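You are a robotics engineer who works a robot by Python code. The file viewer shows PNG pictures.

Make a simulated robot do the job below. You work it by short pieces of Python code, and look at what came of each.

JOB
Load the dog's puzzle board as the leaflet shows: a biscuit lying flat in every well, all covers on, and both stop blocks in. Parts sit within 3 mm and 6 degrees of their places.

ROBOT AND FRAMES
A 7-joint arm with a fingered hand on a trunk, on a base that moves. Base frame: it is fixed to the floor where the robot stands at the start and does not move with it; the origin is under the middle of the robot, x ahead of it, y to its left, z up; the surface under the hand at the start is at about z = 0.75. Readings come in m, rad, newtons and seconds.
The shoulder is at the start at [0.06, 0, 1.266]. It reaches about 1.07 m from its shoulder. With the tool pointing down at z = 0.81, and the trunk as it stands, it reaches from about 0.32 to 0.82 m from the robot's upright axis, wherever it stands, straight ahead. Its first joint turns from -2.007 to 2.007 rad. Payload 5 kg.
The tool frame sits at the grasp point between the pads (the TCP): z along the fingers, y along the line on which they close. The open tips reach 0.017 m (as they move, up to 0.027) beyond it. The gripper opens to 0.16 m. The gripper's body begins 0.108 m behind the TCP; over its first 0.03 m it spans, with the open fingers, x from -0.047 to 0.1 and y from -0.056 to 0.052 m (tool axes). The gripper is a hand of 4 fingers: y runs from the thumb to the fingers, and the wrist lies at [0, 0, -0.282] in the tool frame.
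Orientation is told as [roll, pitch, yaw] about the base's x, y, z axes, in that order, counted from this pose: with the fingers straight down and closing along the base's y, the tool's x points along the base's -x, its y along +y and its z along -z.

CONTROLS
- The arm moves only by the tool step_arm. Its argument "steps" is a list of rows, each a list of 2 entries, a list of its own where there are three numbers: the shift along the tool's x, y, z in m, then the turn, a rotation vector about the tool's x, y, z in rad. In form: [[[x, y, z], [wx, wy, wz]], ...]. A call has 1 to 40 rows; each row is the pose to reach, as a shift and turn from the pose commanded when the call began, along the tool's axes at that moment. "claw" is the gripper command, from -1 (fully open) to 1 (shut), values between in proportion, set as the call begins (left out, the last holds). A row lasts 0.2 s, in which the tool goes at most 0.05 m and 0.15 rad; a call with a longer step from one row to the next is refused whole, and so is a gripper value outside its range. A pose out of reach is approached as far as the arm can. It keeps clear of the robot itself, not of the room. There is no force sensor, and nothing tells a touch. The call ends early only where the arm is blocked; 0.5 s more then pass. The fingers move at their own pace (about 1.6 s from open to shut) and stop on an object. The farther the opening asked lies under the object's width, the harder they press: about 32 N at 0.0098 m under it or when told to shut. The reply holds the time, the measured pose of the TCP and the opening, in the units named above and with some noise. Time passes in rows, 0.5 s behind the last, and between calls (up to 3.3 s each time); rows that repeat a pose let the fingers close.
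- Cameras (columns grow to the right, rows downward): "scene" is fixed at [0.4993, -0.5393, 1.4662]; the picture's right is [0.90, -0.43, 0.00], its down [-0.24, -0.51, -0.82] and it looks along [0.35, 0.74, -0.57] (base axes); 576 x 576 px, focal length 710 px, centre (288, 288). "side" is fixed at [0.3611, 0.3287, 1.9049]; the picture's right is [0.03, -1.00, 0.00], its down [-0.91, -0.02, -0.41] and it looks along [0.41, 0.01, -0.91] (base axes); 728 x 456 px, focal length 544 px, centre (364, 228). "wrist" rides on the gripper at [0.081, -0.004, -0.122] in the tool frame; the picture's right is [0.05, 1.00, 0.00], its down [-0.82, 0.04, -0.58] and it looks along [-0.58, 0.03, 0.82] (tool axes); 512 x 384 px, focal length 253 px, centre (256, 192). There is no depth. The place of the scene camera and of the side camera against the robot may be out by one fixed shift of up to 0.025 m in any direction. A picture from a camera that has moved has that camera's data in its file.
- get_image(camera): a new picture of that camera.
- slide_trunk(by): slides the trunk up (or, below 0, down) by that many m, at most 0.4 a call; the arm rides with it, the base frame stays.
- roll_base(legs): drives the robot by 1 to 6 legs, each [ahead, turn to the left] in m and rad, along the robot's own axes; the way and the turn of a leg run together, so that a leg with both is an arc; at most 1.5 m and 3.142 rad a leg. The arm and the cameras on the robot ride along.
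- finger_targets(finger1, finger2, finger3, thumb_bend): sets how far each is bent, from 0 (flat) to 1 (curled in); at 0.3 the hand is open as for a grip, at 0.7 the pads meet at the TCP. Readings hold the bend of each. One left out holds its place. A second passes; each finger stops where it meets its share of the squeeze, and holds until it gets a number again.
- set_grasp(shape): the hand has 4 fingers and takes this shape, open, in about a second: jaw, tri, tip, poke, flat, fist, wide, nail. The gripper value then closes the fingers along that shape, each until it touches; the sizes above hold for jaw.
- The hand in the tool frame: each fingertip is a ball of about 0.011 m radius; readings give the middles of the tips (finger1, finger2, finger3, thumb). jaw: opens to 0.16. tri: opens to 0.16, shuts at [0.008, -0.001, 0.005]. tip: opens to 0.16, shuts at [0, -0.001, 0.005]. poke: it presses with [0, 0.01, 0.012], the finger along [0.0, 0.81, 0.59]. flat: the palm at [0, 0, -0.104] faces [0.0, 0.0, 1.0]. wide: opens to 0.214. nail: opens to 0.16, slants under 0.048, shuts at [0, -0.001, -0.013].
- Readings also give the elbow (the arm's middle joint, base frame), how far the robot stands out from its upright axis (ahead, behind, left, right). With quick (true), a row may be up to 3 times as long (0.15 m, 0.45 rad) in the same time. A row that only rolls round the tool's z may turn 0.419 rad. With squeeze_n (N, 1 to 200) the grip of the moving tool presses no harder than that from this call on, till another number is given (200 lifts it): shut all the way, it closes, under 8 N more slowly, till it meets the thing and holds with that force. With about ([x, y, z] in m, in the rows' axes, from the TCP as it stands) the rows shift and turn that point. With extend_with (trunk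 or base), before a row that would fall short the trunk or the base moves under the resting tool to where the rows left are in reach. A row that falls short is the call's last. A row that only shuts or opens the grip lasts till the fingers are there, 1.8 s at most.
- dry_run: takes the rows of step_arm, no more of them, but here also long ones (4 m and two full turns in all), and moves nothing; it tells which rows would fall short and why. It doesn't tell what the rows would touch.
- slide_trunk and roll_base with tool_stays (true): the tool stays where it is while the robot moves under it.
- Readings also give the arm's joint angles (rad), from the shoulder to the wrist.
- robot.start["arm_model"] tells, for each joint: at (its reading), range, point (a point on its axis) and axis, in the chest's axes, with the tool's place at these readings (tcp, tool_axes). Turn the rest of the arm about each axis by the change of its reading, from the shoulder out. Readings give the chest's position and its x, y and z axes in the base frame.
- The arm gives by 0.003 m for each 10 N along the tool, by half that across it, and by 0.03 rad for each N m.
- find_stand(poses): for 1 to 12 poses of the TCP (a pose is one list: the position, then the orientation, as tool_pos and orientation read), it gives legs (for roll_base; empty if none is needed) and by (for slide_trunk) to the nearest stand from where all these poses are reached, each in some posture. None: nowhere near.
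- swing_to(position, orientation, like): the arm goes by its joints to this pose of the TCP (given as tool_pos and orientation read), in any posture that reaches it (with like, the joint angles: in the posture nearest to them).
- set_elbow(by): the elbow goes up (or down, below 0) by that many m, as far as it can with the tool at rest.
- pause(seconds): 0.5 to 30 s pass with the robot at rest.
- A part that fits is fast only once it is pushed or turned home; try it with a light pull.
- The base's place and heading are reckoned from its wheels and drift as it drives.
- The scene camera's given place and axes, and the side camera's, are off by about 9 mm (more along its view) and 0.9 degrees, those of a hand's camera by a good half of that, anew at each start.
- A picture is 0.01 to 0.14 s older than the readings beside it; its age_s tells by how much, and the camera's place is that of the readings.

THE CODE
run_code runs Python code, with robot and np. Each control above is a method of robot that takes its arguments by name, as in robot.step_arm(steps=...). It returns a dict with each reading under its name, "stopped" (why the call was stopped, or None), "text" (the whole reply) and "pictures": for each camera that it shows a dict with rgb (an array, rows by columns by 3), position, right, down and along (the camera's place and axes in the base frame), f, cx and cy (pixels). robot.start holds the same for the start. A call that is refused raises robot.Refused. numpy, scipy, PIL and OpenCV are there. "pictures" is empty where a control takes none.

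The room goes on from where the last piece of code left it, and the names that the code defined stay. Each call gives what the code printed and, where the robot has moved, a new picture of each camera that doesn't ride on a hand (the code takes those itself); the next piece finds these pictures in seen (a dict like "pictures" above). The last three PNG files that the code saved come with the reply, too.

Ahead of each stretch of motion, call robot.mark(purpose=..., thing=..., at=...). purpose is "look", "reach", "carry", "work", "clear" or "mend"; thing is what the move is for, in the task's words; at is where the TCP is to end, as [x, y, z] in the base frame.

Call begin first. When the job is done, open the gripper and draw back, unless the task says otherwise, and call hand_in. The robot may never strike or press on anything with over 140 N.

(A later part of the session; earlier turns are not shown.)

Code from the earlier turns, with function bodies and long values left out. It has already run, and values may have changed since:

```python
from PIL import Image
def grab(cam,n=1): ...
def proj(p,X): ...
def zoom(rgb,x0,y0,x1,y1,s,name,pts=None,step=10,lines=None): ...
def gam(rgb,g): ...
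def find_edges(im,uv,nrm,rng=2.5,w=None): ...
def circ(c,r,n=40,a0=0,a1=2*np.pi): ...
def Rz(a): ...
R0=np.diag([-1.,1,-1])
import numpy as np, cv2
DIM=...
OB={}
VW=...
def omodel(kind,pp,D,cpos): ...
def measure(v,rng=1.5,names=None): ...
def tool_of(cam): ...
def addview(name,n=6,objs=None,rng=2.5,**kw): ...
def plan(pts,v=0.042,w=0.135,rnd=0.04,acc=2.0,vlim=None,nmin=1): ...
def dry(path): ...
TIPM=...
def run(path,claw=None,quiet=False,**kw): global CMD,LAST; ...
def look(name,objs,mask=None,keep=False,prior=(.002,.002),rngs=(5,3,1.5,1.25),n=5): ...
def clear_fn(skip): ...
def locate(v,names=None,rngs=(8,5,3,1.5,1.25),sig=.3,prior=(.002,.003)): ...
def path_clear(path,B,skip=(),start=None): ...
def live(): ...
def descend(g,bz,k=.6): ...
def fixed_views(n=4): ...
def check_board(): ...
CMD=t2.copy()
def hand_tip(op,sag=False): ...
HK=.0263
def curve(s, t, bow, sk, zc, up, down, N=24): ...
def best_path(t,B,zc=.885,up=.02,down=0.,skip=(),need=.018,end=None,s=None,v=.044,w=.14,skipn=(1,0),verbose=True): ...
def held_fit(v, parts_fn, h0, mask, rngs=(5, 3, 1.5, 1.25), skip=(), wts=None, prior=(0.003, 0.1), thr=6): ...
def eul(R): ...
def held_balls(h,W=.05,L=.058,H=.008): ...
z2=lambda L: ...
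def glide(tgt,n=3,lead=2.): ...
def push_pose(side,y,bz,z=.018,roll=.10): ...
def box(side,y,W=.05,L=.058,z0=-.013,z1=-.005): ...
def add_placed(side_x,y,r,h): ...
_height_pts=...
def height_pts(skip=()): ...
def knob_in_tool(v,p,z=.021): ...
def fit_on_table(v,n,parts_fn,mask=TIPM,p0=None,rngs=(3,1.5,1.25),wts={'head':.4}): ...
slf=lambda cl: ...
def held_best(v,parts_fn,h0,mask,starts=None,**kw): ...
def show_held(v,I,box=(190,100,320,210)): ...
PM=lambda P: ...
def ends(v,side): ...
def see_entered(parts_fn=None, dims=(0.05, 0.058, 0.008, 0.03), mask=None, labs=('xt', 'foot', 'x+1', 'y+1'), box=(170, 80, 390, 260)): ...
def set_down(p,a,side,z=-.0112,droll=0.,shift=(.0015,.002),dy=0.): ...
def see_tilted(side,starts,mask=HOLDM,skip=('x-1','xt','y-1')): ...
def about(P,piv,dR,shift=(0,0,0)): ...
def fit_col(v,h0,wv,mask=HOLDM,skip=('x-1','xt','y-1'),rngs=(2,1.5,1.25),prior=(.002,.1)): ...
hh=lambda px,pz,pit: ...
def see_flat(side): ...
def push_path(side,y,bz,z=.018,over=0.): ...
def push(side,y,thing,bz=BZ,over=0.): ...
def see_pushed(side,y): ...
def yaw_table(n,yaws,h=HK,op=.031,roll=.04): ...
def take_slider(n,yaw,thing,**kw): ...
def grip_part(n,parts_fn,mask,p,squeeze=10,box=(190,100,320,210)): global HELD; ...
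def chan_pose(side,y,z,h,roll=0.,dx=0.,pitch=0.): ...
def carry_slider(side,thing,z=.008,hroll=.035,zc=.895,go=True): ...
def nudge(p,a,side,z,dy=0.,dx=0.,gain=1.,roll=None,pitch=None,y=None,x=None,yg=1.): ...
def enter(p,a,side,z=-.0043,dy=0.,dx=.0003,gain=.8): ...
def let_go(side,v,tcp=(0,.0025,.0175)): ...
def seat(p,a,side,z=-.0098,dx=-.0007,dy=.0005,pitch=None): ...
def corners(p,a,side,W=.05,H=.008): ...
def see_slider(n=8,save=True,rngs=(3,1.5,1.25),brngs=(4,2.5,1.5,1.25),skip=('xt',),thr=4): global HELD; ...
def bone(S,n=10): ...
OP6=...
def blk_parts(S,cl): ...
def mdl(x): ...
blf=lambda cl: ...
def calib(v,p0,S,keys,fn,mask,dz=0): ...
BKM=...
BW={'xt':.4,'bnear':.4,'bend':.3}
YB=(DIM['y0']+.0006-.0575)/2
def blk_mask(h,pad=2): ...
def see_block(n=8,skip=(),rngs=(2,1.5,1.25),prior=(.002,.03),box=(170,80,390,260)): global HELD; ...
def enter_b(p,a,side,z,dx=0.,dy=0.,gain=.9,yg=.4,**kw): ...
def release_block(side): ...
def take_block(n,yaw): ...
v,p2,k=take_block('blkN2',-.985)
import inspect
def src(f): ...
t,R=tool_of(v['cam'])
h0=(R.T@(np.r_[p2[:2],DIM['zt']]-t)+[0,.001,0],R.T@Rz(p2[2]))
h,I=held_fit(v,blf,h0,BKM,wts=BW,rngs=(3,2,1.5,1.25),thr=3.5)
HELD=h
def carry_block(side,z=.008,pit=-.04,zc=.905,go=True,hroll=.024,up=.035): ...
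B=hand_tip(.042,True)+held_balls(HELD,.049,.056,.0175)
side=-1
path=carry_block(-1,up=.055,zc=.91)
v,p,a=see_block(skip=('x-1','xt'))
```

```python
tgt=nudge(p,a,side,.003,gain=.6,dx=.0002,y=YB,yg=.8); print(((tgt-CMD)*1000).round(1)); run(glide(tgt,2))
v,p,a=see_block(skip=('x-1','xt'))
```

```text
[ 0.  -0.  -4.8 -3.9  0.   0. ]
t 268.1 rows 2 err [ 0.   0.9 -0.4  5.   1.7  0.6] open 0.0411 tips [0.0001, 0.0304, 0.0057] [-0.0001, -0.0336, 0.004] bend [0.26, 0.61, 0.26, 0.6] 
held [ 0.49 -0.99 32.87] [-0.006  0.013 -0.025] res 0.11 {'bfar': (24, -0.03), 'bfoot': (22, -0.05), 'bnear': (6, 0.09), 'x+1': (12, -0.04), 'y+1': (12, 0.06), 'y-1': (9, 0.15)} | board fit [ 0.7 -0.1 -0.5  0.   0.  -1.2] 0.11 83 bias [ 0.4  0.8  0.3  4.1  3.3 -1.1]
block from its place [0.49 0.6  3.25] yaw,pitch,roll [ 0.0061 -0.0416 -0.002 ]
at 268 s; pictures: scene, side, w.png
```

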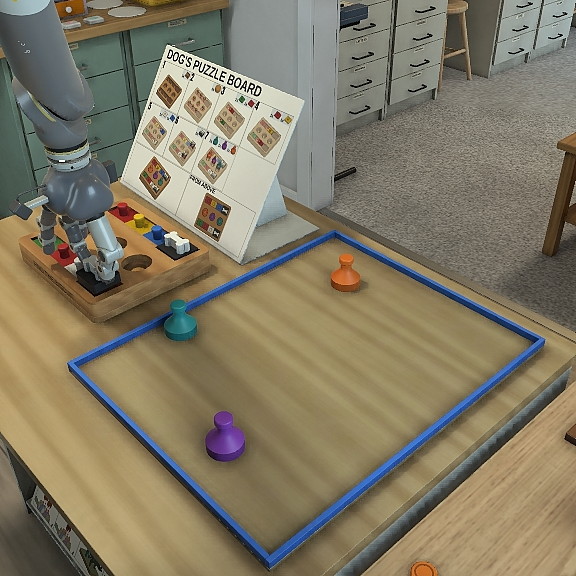

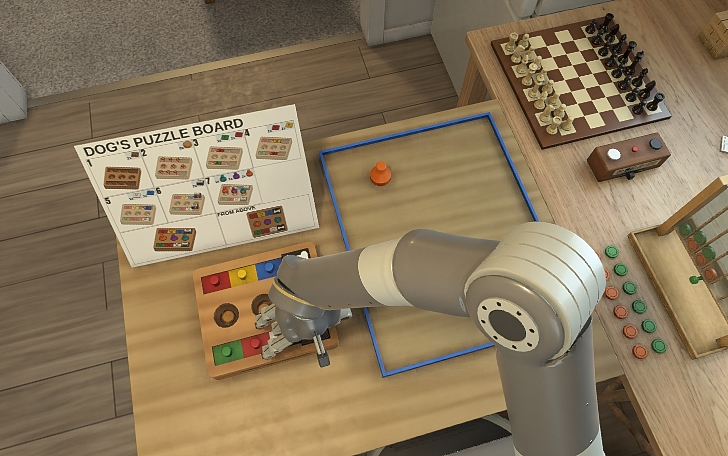

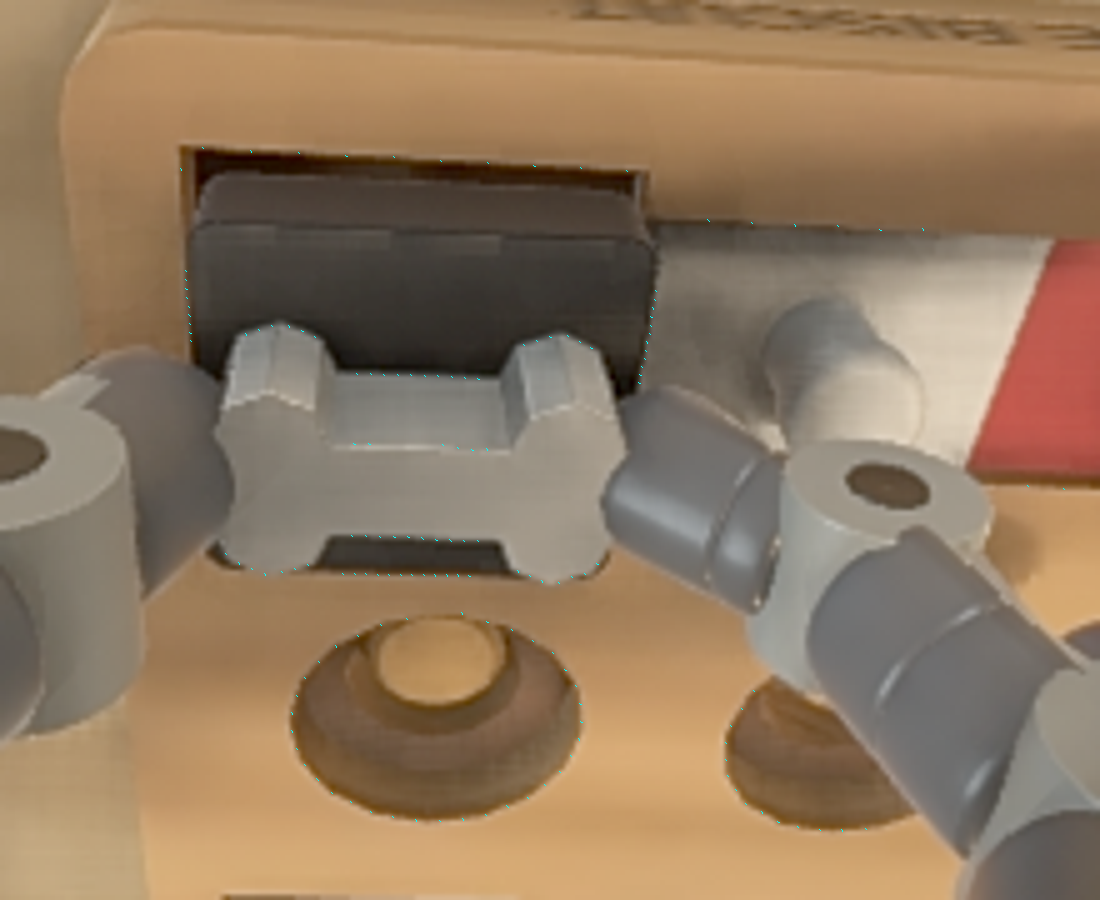

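```python
enter_b(p,a,side,-.002,dx=.0001,dy=.0003)
v,p,a=see_block(skip=('x-1','xt')); corners(p,a,side,.049,.0175)
```

```text
[-0.3 -0.4 -5.3 -2.4  0.  -0. ]
t 269.3 rows 4 err [-0.2  1.5 -1.5 -1.5  0.7  2.6] open 0.0411 tips [0.0001, 0.0304, 0.0057] [-0.0001, -0.0336, 0.004] bend [0.26, 0.61, 0.26, 0.6] 
held [ 0.65 -0.92 32.63] [ 0.     0.013 -0.017] res 0.12 {'bfar': (24, 0.04), 'bfoot': (22, 0.02), 'bnear': (5, 0.02), 'x+1': (12, -0.03), 'y+1': (12, 0.01), 'y-1': (9, -0.11)} | board fit [ 2.   0.1  2.   1.3  0.3 -0.5] 0.12 81 bias [ 1.3  1.  -0.8 -1.4  4.2 -1.9]
block from its place [ 0.86  0.28 -2.9 ] yaw,pitch,roll [ 0.004  -0.0421  0.0041]
[0.0245, 0, 0] [array([ 25.44, -23.32,  -1.96]), array([25.24, 24.68, -1.77])]
[-0.0245, 0, 0] [array([-23.52, -23.52,  -4.03]), array([-23.72,  24.48,  -3.83])]
[-0.0245, 0, 0.0175] [array([-24.25, -23.59,  13.46]), array([-24.46,  24.4 ,  13.65])]
at 269 s; pictures: scene, side, w.png
```

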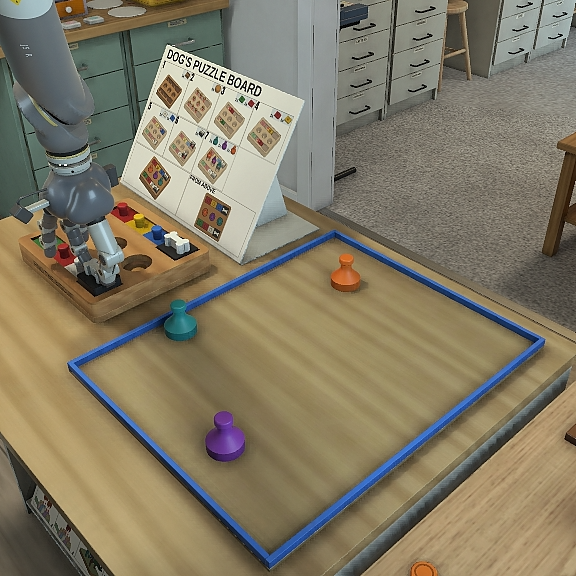

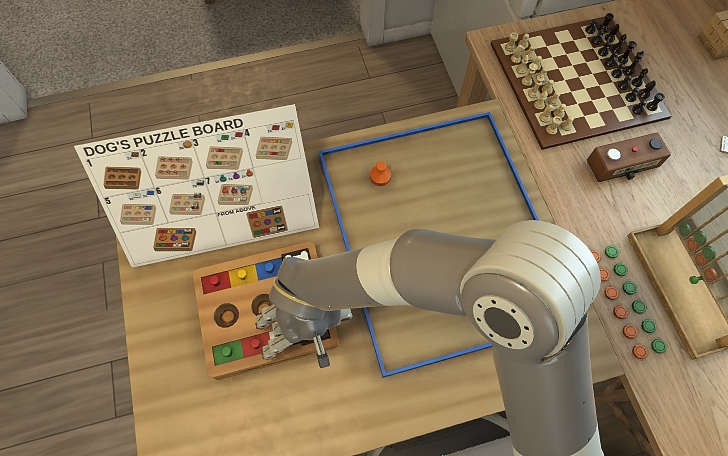

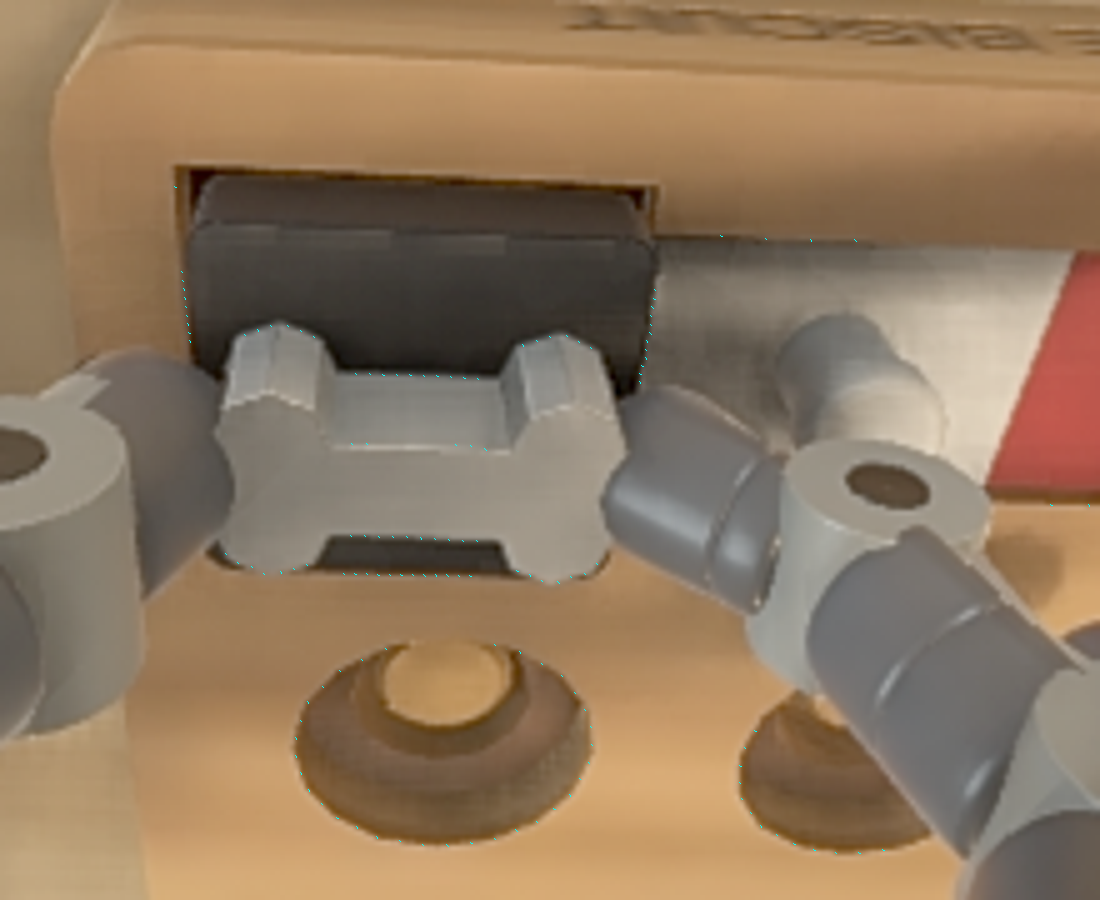

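```python
rows=[nudge(p,a,side,z,dx=-.0004,dy=.0002,yg=0,y=YB) for z in(-.0033,-.0042,-.0057,-.0075)]
print(((np.array(rows)-CMD)*1000).round(1)); run(rows)
v,p,a=see_block(skip=('x-1','xt')); corners(p,a,side,.049,.0175)
```

```text
[[-1.2 -0.4 -0.4  0.   0.   0. ]
 [-1.2 -0.4 -1.3  0.   0.   0. ]
 [-1.2 -0.4 -2.8  0.   0.   0. ]
 [-1.2 -0.4 -4.6  0.   0.   0. ]]
t 270.4 rows 4 err [-0.2  1.8 -2.  -1.5  0.7  2.6] open 0.0411 tips [0.0001, 0.0304, 0.0057] [-0.0001, -0.0336, 0.004] bend [0.26, 0.61, 0.26, 0.6] 
held [ 0.41 -0.83 32.97] [-0.001  0.011 -0.018] res 0.12 {'bfar': (24, -0.05), 'bfoot': (22, -0.05), 'bnear': (6, -0.01), 'x+1': (12, -0.03), 'y+1': (12, 0.07), 'y-1': (9, 0.12)} | board fit [ 0.6  0.2 -0.   0.6 -0.9 -0.8] 0.11 69 bias [ 0.9  1.2 -0.5 -1.1  3.6 -1. ]
block from its place [-0.47  0.66 -7.5 ] yaw,pitch,roll [ 0.0026 -0.044   0.0044]
[0.0245, 0, 0] [array([ 24.08, -22.97,  -6.53]), array([23.94, 25.03, -6.31])]
[-0.0245, 0, 0] [array([-24.87, -23.1 ,  -8.68]), array([-25.01,  24.9 ,  -8.47])]
[-0.0245, 0, 0.0175] [array([-25.64, -23.18,   8.8 ]), array([-25.78,  24.82,   9.02])]
at 270 s; pictures: scene, side, w.png
```

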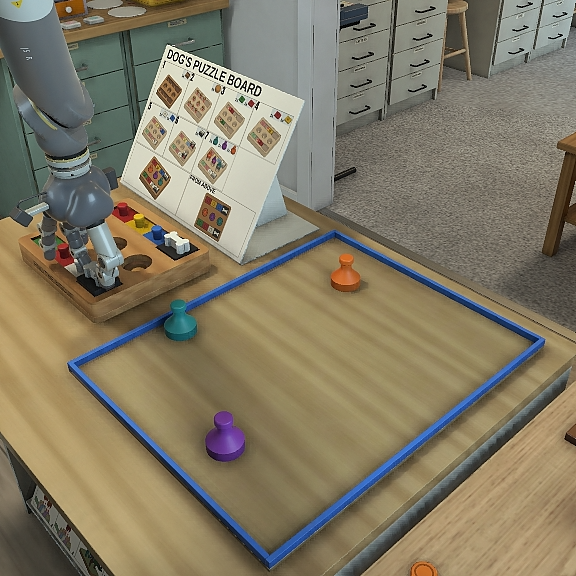

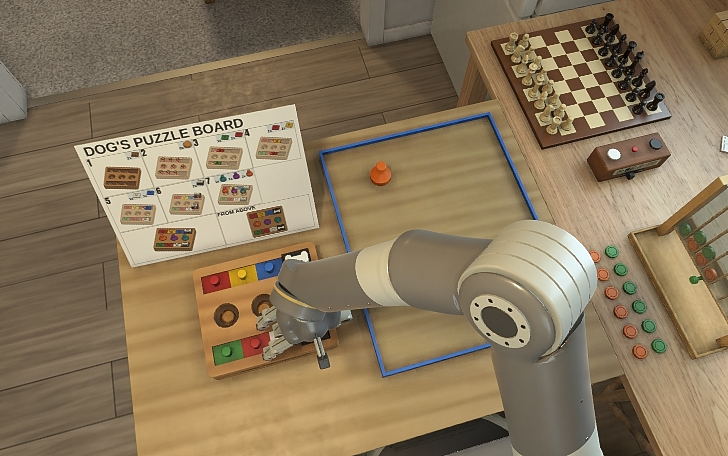

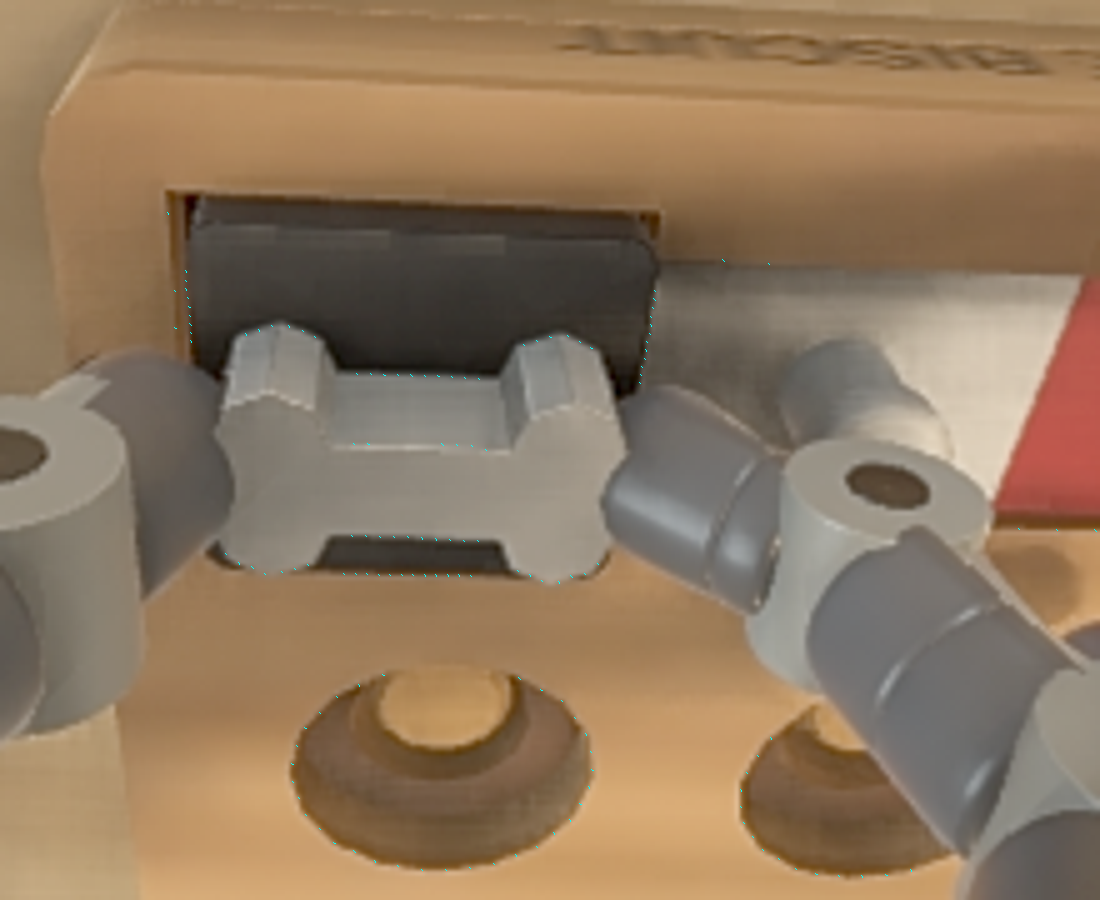

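```python
robot.mark(purpose='work',thing='stop block',at=(CMD[:3]-[0,0,.0055]).round(4).tolist())
rows=[nudge(p,a,side,z,dx=-.0001,dy=.0003,yg=0,y=YB,pitch=pt) for z,pt in((-.0085,-.028),(-.0108,-.012),(-.013,-.002),(-.0146,0))]
print(((np.array(rows)-CMD)*1000).round(1)); run(rows)
v,p,a=see_block(skip=('x-1','xt')); corners(p,a,side,.049,.0175)
```

```text
[[  1.   -0.1  -1.   -0.  -16.    0. ]
 [  1.5   0.1  -3.3  -0.  -32.    0.1]
 [  1.8   0.2  -5.5  -0.  -42.    0.1]
 [  1.8   0.2  -7.1  -0.  -44.    0.1]]
t 271.5 rows 4 err [ 0.1  1.4  0.  -2.5  3.7  4.5] open 0.0414 tips [0.0001, 0.0304, 0.0057] [-0.0001, -0.0336, 0.004] bend [0.26, 0.61, 0.26, 0.6] 
held [ 0.67 -0.82 32.63] [-0.001  0.017 -0.019] res 0.09 {'bfar': (24, -0.01), 'bfoot': (22, -0.06), 'bnear': (4, 0.08), 'x+1': (12, -0.03), 'y+1': (10, 0.09), 'y-1': (9, 0.12)} | board fit [-0.2  0.9  0.4  0.1 -3.  -0.5] 0.12 81 bias [ 0.5  0.9  0.8 -1.   6.3  0.9]
block from its place [ -0.73   0.15 -13.04] yaw,pitch,roll [0.0028 0.0037 0.0053]
[0.0245, 0, 0] [array([ 23.83, -23.49, -13.26]), array([ 23.7 ,  24.51, -13.  ])]
[-0.0245, 0, 0] [array([-25.17, -23.62, -13.08]), array([-25.3 ,  24.37, -12.83])]
[-0.0245, 0, 0.0175] [array([-25.1 , -23.72,   4.42]), array([-25.24,  24.28,   4.67])]
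at 272 s; pictures: scene, side, w.png
```

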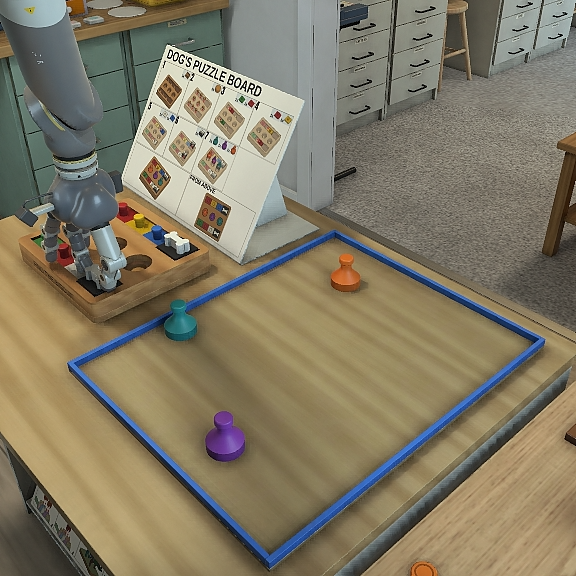

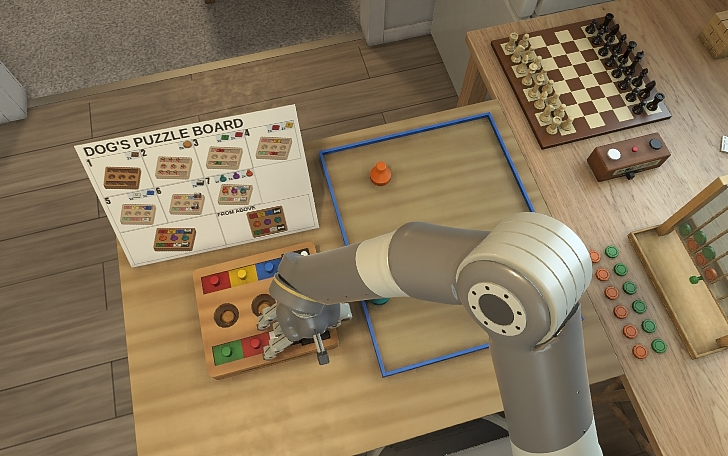

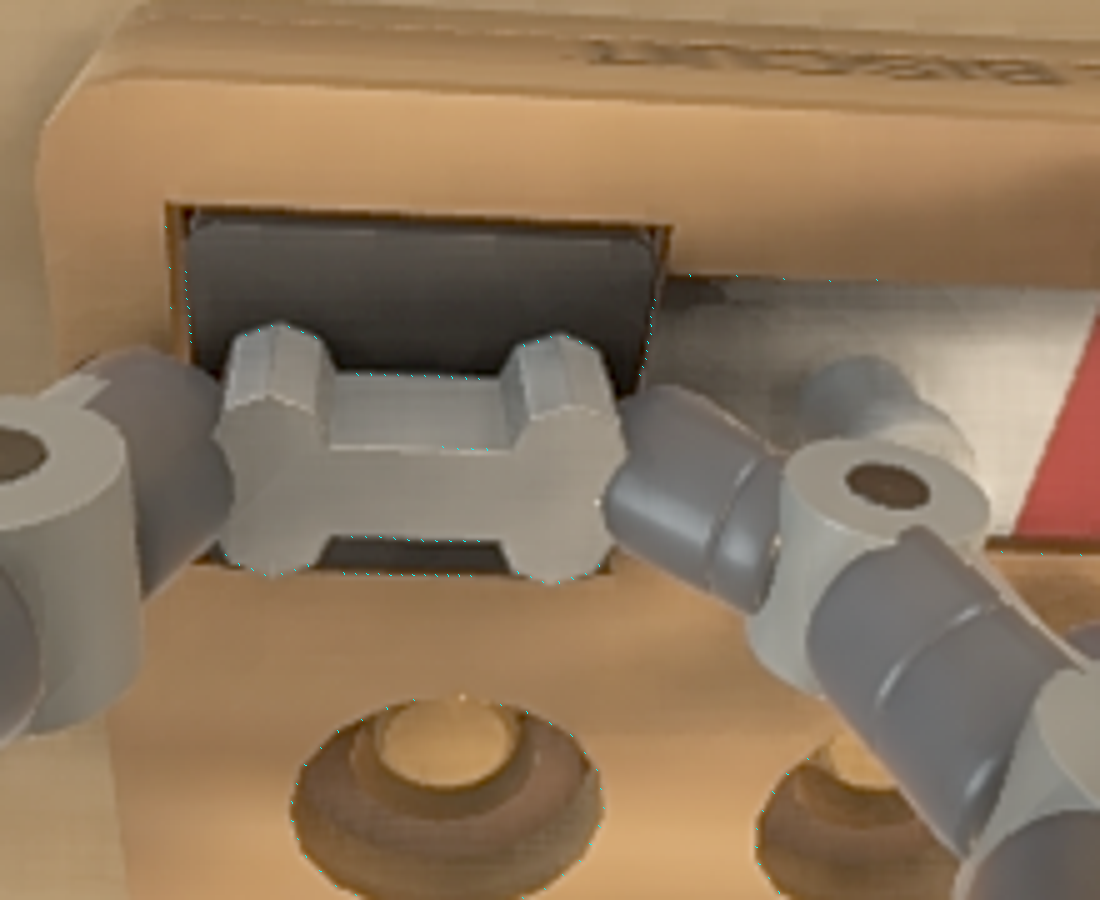

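```python
names=[k for k,f in globals().items() if inspect.isfunction(f) and f.__module__ in('__main__',None,globals().get('__name__'))]
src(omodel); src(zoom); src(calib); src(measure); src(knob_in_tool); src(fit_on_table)
for k,vv in VW.items():
    c=vv['cam']
    print(k,[(n,proj(c,np.array([[*OB[n]['p'][:2],DIM['zt']+.025]]))[0].round(0),round(float(np.linalg.norm(c['position']-np.r_[OB[n]['p'][:2],.81])),2)) for n in('orange','purple','teal')])
```

```text
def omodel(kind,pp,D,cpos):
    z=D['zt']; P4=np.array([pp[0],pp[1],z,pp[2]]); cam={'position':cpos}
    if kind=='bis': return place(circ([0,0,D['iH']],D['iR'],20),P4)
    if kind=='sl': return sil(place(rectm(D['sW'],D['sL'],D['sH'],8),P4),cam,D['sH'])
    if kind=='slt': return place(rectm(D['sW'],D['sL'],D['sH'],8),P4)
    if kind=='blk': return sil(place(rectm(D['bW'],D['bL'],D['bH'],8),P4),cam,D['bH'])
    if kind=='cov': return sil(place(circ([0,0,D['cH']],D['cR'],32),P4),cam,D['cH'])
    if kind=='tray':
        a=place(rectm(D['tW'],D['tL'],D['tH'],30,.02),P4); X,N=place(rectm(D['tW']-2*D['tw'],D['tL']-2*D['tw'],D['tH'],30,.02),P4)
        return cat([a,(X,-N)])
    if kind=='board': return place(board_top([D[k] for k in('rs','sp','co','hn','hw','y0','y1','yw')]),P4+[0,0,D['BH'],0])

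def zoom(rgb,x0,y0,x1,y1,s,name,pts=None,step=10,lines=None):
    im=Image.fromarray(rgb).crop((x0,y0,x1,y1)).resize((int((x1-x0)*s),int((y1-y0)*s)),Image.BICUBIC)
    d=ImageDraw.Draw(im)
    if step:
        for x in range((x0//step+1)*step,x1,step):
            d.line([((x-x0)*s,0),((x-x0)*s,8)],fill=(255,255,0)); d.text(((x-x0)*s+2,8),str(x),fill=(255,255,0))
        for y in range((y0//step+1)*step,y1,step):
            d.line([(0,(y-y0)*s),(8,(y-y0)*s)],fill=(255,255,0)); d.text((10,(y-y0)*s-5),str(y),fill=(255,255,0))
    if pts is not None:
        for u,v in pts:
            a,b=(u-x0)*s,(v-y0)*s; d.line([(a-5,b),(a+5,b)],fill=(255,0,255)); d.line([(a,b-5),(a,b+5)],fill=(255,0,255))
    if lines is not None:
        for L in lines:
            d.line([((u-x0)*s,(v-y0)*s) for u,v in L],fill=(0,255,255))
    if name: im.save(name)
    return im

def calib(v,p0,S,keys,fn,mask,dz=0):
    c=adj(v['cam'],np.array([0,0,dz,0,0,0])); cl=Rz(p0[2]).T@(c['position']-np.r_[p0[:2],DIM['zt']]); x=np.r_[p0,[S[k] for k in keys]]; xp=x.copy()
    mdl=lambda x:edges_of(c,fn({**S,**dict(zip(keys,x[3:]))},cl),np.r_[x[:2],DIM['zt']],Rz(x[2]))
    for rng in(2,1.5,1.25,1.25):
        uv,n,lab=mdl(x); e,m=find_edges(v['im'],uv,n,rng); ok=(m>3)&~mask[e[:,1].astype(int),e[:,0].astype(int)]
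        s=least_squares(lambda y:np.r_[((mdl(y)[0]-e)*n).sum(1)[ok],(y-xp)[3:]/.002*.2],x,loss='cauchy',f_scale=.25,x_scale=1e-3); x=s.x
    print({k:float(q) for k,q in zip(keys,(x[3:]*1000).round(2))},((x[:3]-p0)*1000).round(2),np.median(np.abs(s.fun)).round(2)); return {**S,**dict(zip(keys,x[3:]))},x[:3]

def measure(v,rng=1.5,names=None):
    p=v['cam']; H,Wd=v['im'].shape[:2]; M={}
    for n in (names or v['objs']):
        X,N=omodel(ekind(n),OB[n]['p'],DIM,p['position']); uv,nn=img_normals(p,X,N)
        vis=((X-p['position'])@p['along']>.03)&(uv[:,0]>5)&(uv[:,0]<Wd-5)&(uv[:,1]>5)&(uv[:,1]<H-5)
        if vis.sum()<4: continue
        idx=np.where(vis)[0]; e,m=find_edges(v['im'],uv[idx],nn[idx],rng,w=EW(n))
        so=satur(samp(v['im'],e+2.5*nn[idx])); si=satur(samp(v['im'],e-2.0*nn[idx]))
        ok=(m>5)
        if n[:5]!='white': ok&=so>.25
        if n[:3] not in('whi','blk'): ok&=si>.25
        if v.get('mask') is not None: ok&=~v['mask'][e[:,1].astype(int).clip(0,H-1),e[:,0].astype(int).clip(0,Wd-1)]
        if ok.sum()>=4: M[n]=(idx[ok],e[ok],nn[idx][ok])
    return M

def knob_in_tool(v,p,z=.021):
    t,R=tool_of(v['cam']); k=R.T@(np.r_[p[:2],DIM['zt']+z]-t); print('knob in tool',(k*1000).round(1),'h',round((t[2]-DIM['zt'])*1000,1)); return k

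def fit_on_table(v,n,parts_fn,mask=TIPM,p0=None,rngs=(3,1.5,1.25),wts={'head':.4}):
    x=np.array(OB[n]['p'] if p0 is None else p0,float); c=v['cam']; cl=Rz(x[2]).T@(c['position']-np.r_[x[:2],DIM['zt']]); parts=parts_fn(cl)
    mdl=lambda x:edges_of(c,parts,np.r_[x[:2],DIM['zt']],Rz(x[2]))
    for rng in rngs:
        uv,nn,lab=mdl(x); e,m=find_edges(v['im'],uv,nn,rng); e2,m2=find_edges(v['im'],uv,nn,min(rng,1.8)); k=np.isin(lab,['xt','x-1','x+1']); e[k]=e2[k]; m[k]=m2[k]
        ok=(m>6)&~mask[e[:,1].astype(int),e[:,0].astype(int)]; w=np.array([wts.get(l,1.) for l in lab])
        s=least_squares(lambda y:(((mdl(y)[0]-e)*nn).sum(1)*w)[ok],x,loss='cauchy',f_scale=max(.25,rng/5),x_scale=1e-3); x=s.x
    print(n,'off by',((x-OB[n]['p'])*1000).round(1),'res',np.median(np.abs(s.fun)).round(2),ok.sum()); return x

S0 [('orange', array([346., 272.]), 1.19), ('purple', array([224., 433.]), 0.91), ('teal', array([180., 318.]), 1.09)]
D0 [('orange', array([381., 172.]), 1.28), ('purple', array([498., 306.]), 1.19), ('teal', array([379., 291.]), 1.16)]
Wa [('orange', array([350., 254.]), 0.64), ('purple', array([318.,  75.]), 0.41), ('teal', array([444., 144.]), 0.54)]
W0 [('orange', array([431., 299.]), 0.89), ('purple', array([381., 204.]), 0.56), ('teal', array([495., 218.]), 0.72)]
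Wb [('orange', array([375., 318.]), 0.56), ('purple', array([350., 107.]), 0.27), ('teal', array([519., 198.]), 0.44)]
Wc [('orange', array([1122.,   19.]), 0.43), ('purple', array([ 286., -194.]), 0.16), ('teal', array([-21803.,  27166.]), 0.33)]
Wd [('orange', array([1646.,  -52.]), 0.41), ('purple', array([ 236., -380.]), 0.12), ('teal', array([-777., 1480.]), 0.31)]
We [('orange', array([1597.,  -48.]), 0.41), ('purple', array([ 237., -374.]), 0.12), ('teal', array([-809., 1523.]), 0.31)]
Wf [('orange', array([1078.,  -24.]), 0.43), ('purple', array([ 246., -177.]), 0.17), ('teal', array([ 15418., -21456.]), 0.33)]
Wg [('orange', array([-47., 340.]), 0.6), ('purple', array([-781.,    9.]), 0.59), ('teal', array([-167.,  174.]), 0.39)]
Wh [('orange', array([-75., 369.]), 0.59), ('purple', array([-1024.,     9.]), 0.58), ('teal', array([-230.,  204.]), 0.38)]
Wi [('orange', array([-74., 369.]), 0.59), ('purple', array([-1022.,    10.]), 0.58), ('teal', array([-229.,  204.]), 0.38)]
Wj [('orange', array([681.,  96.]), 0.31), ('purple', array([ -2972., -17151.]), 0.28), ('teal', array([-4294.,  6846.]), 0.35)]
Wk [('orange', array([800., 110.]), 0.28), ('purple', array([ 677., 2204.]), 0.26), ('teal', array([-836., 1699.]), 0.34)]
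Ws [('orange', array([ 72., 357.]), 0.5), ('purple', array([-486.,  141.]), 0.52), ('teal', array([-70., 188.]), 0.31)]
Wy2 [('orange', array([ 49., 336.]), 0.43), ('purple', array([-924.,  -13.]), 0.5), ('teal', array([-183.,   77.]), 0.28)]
at 272 s; pictures: none, as the robot has not moved
```

```python
a_=zoom(gam(VW['Wb']['rgb'],.8),325,75,375,135,12,None,step=0)
fv=grab('scene',8) if False else None
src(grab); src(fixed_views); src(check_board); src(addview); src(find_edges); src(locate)
a_.save('a.png')
```

```text
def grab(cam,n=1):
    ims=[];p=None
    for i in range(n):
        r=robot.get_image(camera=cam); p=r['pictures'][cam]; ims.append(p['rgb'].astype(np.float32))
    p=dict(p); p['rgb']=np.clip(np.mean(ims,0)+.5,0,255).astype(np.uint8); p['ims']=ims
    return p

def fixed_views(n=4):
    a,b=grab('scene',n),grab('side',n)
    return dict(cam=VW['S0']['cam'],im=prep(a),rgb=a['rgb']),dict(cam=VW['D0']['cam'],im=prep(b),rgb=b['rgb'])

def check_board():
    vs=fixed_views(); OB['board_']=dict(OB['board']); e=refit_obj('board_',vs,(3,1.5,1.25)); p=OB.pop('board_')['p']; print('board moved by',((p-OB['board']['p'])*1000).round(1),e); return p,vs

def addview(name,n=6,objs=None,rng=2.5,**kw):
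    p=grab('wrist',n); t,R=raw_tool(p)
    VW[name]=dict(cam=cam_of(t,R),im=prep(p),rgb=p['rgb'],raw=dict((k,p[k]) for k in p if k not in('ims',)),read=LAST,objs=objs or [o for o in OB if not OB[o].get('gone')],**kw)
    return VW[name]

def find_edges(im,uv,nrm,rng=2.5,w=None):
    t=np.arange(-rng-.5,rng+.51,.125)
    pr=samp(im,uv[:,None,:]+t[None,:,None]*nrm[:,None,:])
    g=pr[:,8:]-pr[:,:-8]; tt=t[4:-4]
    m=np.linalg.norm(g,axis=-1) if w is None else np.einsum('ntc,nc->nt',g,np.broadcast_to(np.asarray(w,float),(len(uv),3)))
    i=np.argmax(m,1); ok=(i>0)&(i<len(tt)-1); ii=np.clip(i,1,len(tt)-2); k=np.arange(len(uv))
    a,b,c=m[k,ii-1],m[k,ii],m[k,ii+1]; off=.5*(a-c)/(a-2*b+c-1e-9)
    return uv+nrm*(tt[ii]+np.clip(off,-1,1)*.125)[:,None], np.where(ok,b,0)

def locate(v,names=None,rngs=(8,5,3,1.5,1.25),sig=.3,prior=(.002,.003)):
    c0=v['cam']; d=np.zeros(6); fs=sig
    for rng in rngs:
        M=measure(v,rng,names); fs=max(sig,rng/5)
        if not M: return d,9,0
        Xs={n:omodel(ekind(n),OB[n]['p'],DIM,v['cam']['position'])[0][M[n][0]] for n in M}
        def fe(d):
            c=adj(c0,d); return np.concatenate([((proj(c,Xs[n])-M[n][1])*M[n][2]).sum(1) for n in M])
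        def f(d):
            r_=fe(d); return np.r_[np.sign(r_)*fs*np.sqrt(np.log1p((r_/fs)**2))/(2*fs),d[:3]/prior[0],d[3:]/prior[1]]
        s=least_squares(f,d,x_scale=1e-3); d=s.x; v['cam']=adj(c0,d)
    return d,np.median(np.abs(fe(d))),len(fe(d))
at 272 s; pictures: a.png
```

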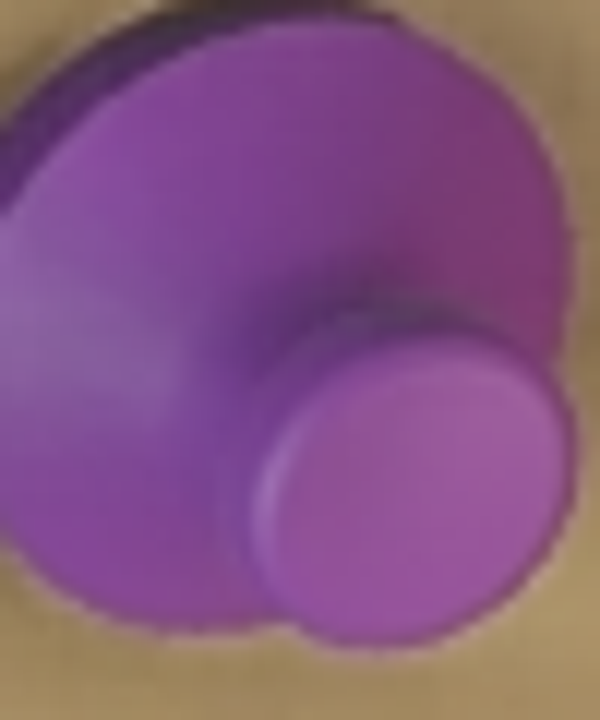

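```python
vS,vD=fixed_views(12)
ims=[zoom(gam(vS['rgb'],.8),198,403,252,467,10,None,step=10),zoom(gam(vS['rgb'],.8),154,291,208,355,10,None,step=10),zoom(gam(vS['rgb'],.8),320,243,374,307,10,None,step=10)]
W_=Image.new('RGB',(540*3,640))
for i,im_ in enumerate(ims): W_.paste(im_,(540*i,0))
W_.save('a.png')
zoom(vD['rgb'],105,160,325,262,7,'b.png',step=0)
zoom(vS['rgb'],130,110,270,250,7,'c.png',step=0)
```

```text
at 272 s; pictures: a.png, b.png, c.png
```

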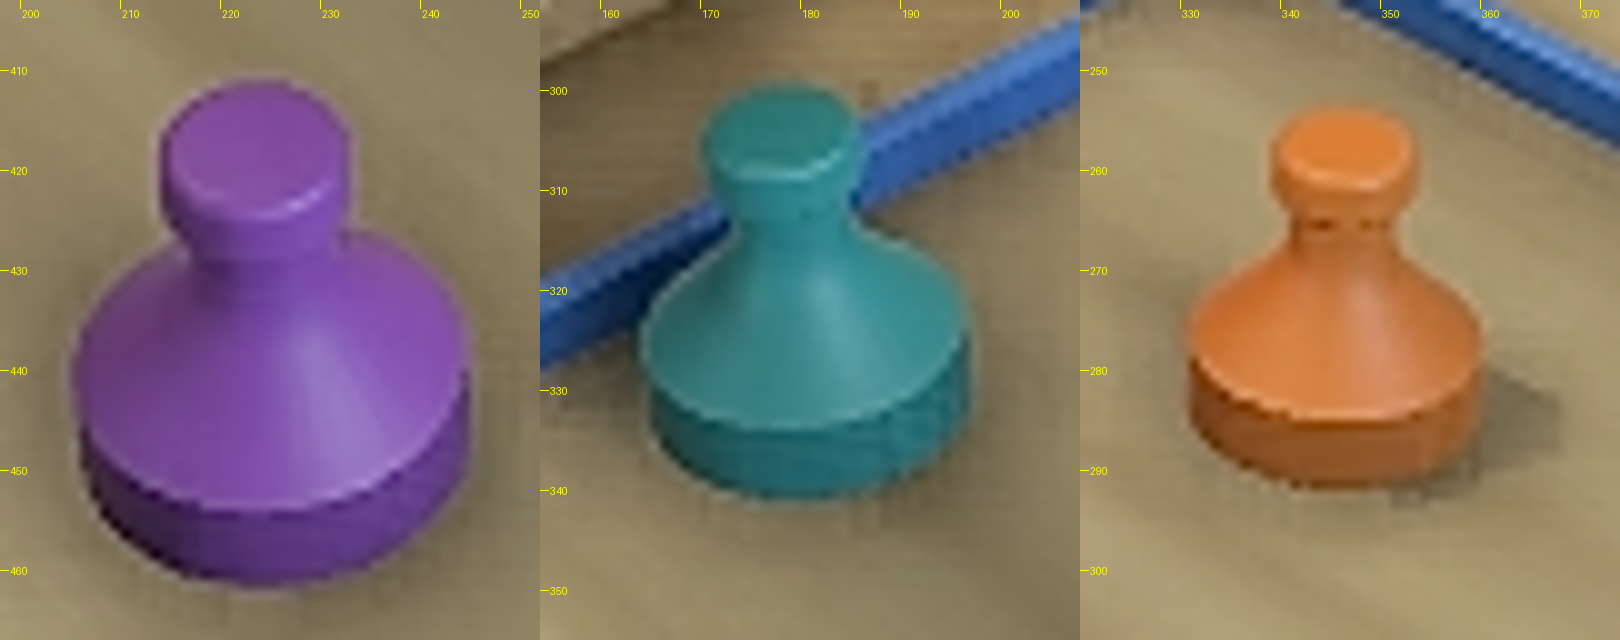

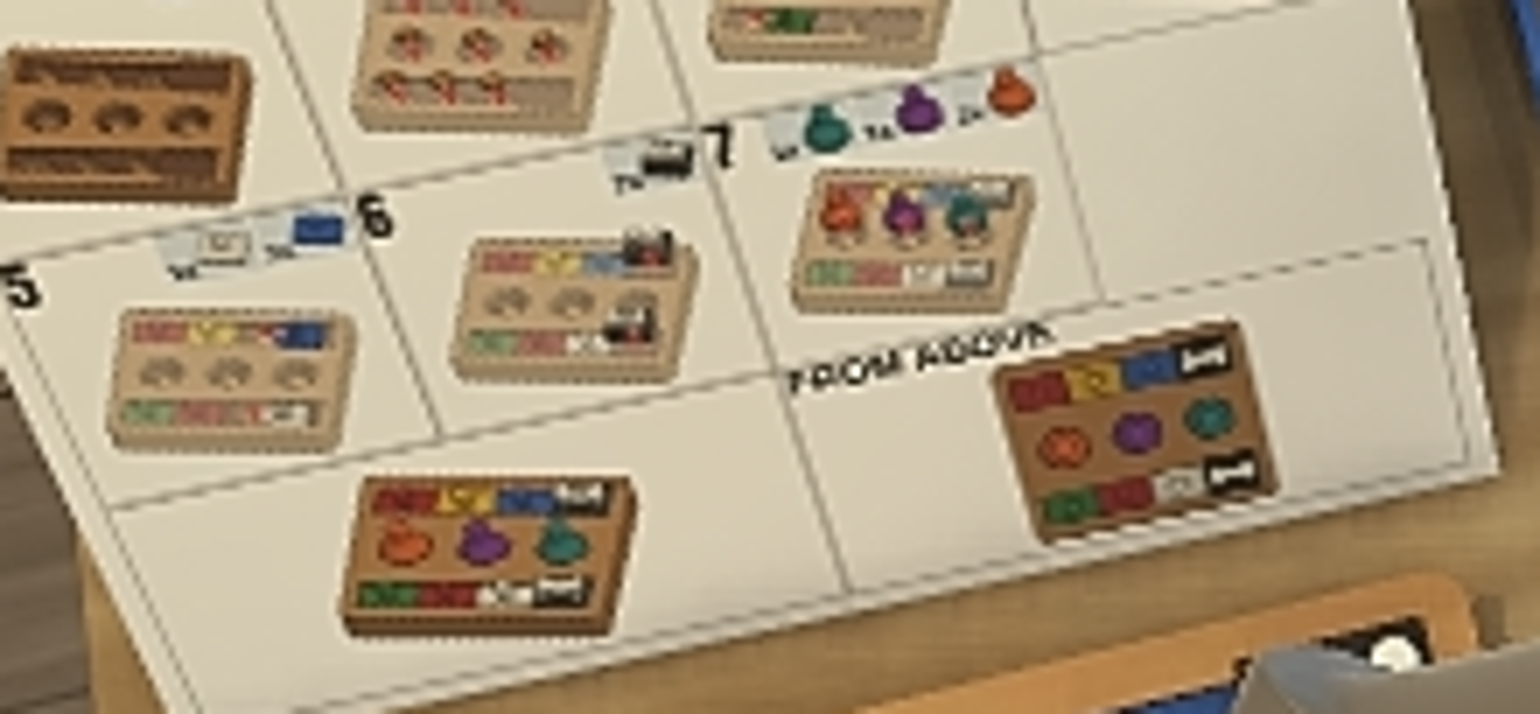

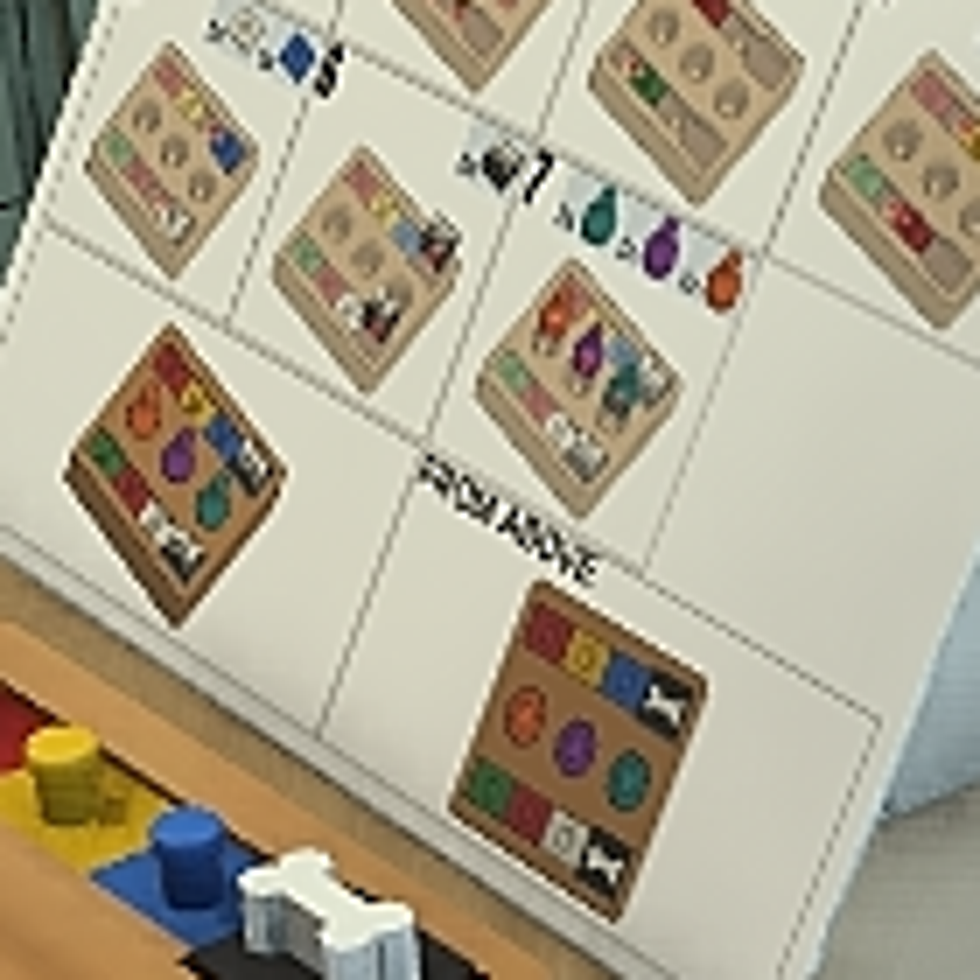

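```python
import cv2
c=vS['cam']
def prof(q):
    R_,h0_,rn,z1,z2,rh,z3,bv=q
    P=[(R_,0),(R_,h0_),(rn,z1),(rn,z2-.0005),(rh,z2+.0005),(rh,z3-bv),(rh-bv,z3)]
    return np.array(P)
def render(c,xy,q,bx,S=8):
    P=prof(q); im=np.zeros(((bx[3]-bx[1])*S,(bx[2]-bx[0])*S),np.uint8); cs=[(proj(c,circ([*xy,DIM['zt']+z],r,64)[0])-bx[:2])*S-.5 for r,z in P]
    for A,B_ in zip(cs[:-1],cs[1:]):
        cv2.fillConvexPoly(im,cv2.convexHull(np.round(np.vstack([A,B_])*16).astype(np.int32)),255,cv2.LINE_8,4)
    return im
q0=np.array([.0245,.0145,.0088,.031,.044,.012,.053,.0012])
ims=[]
for n,bx in(('purple',(198,403,252,467)),('teal',(154,291,208,355)),('orange',(320,243,374,307))):
    L=[]
    for r,z in prof(q0)[[0,1,2,4,5]]:
        uv=proj(c,circ([*OB[n]['p'][:2],DIM['zt']+z],r,40)[0]); L+=[[q,q+.12] for q in uv]
    ims.append(zoom(gam(vS['rgb'],.8),*bx,10,None,step=0,lines=L))
W_=Image.new('RGB',(540*3,640))
for i,im_ in enumerate(ims): W_.paste(im_,(540*i,0))
W_.save('a.png'); print(HK); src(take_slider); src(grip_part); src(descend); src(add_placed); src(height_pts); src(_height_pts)
```

```text
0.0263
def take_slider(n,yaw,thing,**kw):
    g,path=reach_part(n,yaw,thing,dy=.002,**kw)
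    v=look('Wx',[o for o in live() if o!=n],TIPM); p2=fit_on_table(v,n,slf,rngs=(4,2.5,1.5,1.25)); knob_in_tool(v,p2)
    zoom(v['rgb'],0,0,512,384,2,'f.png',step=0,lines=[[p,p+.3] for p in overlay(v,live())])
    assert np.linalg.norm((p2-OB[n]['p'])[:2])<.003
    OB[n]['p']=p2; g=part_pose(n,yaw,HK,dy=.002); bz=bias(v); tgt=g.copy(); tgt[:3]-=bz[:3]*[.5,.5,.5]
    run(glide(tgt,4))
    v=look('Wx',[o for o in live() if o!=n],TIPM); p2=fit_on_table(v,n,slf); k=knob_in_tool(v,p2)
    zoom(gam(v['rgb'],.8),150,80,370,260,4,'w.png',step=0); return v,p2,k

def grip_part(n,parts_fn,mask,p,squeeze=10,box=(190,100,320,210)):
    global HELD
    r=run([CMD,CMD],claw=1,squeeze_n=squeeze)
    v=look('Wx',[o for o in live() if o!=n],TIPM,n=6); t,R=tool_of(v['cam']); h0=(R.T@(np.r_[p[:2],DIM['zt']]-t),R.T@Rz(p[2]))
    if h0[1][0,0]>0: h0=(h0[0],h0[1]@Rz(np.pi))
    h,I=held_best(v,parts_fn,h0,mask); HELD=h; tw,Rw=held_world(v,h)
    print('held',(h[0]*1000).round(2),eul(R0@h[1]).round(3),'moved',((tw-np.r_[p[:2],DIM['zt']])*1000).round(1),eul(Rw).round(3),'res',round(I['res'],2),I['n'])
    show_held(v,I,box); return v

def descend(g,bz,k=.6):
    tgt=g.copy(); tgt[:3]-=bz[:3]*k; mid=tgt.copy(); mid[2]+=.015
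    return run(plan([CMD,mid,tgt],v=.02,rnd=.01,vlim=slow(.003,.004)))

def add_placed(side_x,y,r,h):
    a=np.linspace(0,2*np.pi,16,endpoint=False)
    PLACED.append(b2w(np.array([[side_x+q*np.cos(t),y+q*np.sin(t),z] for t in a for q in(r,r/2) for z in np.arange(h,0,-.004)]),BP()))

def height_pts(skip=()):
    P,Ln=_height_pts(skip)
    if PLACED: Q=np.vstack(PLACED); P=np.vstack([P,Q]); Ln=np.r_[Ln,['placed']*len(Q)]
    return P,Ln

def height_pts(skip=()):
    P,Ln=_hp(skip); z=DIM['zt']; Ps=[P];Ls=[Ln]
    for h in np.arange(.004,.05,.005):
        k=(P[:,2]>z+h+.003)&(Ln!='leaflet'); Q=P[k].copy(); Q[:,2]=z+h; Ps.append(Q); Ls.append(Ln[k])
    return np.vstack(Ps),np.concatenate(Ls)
at 272 s; pictures: a.png
```

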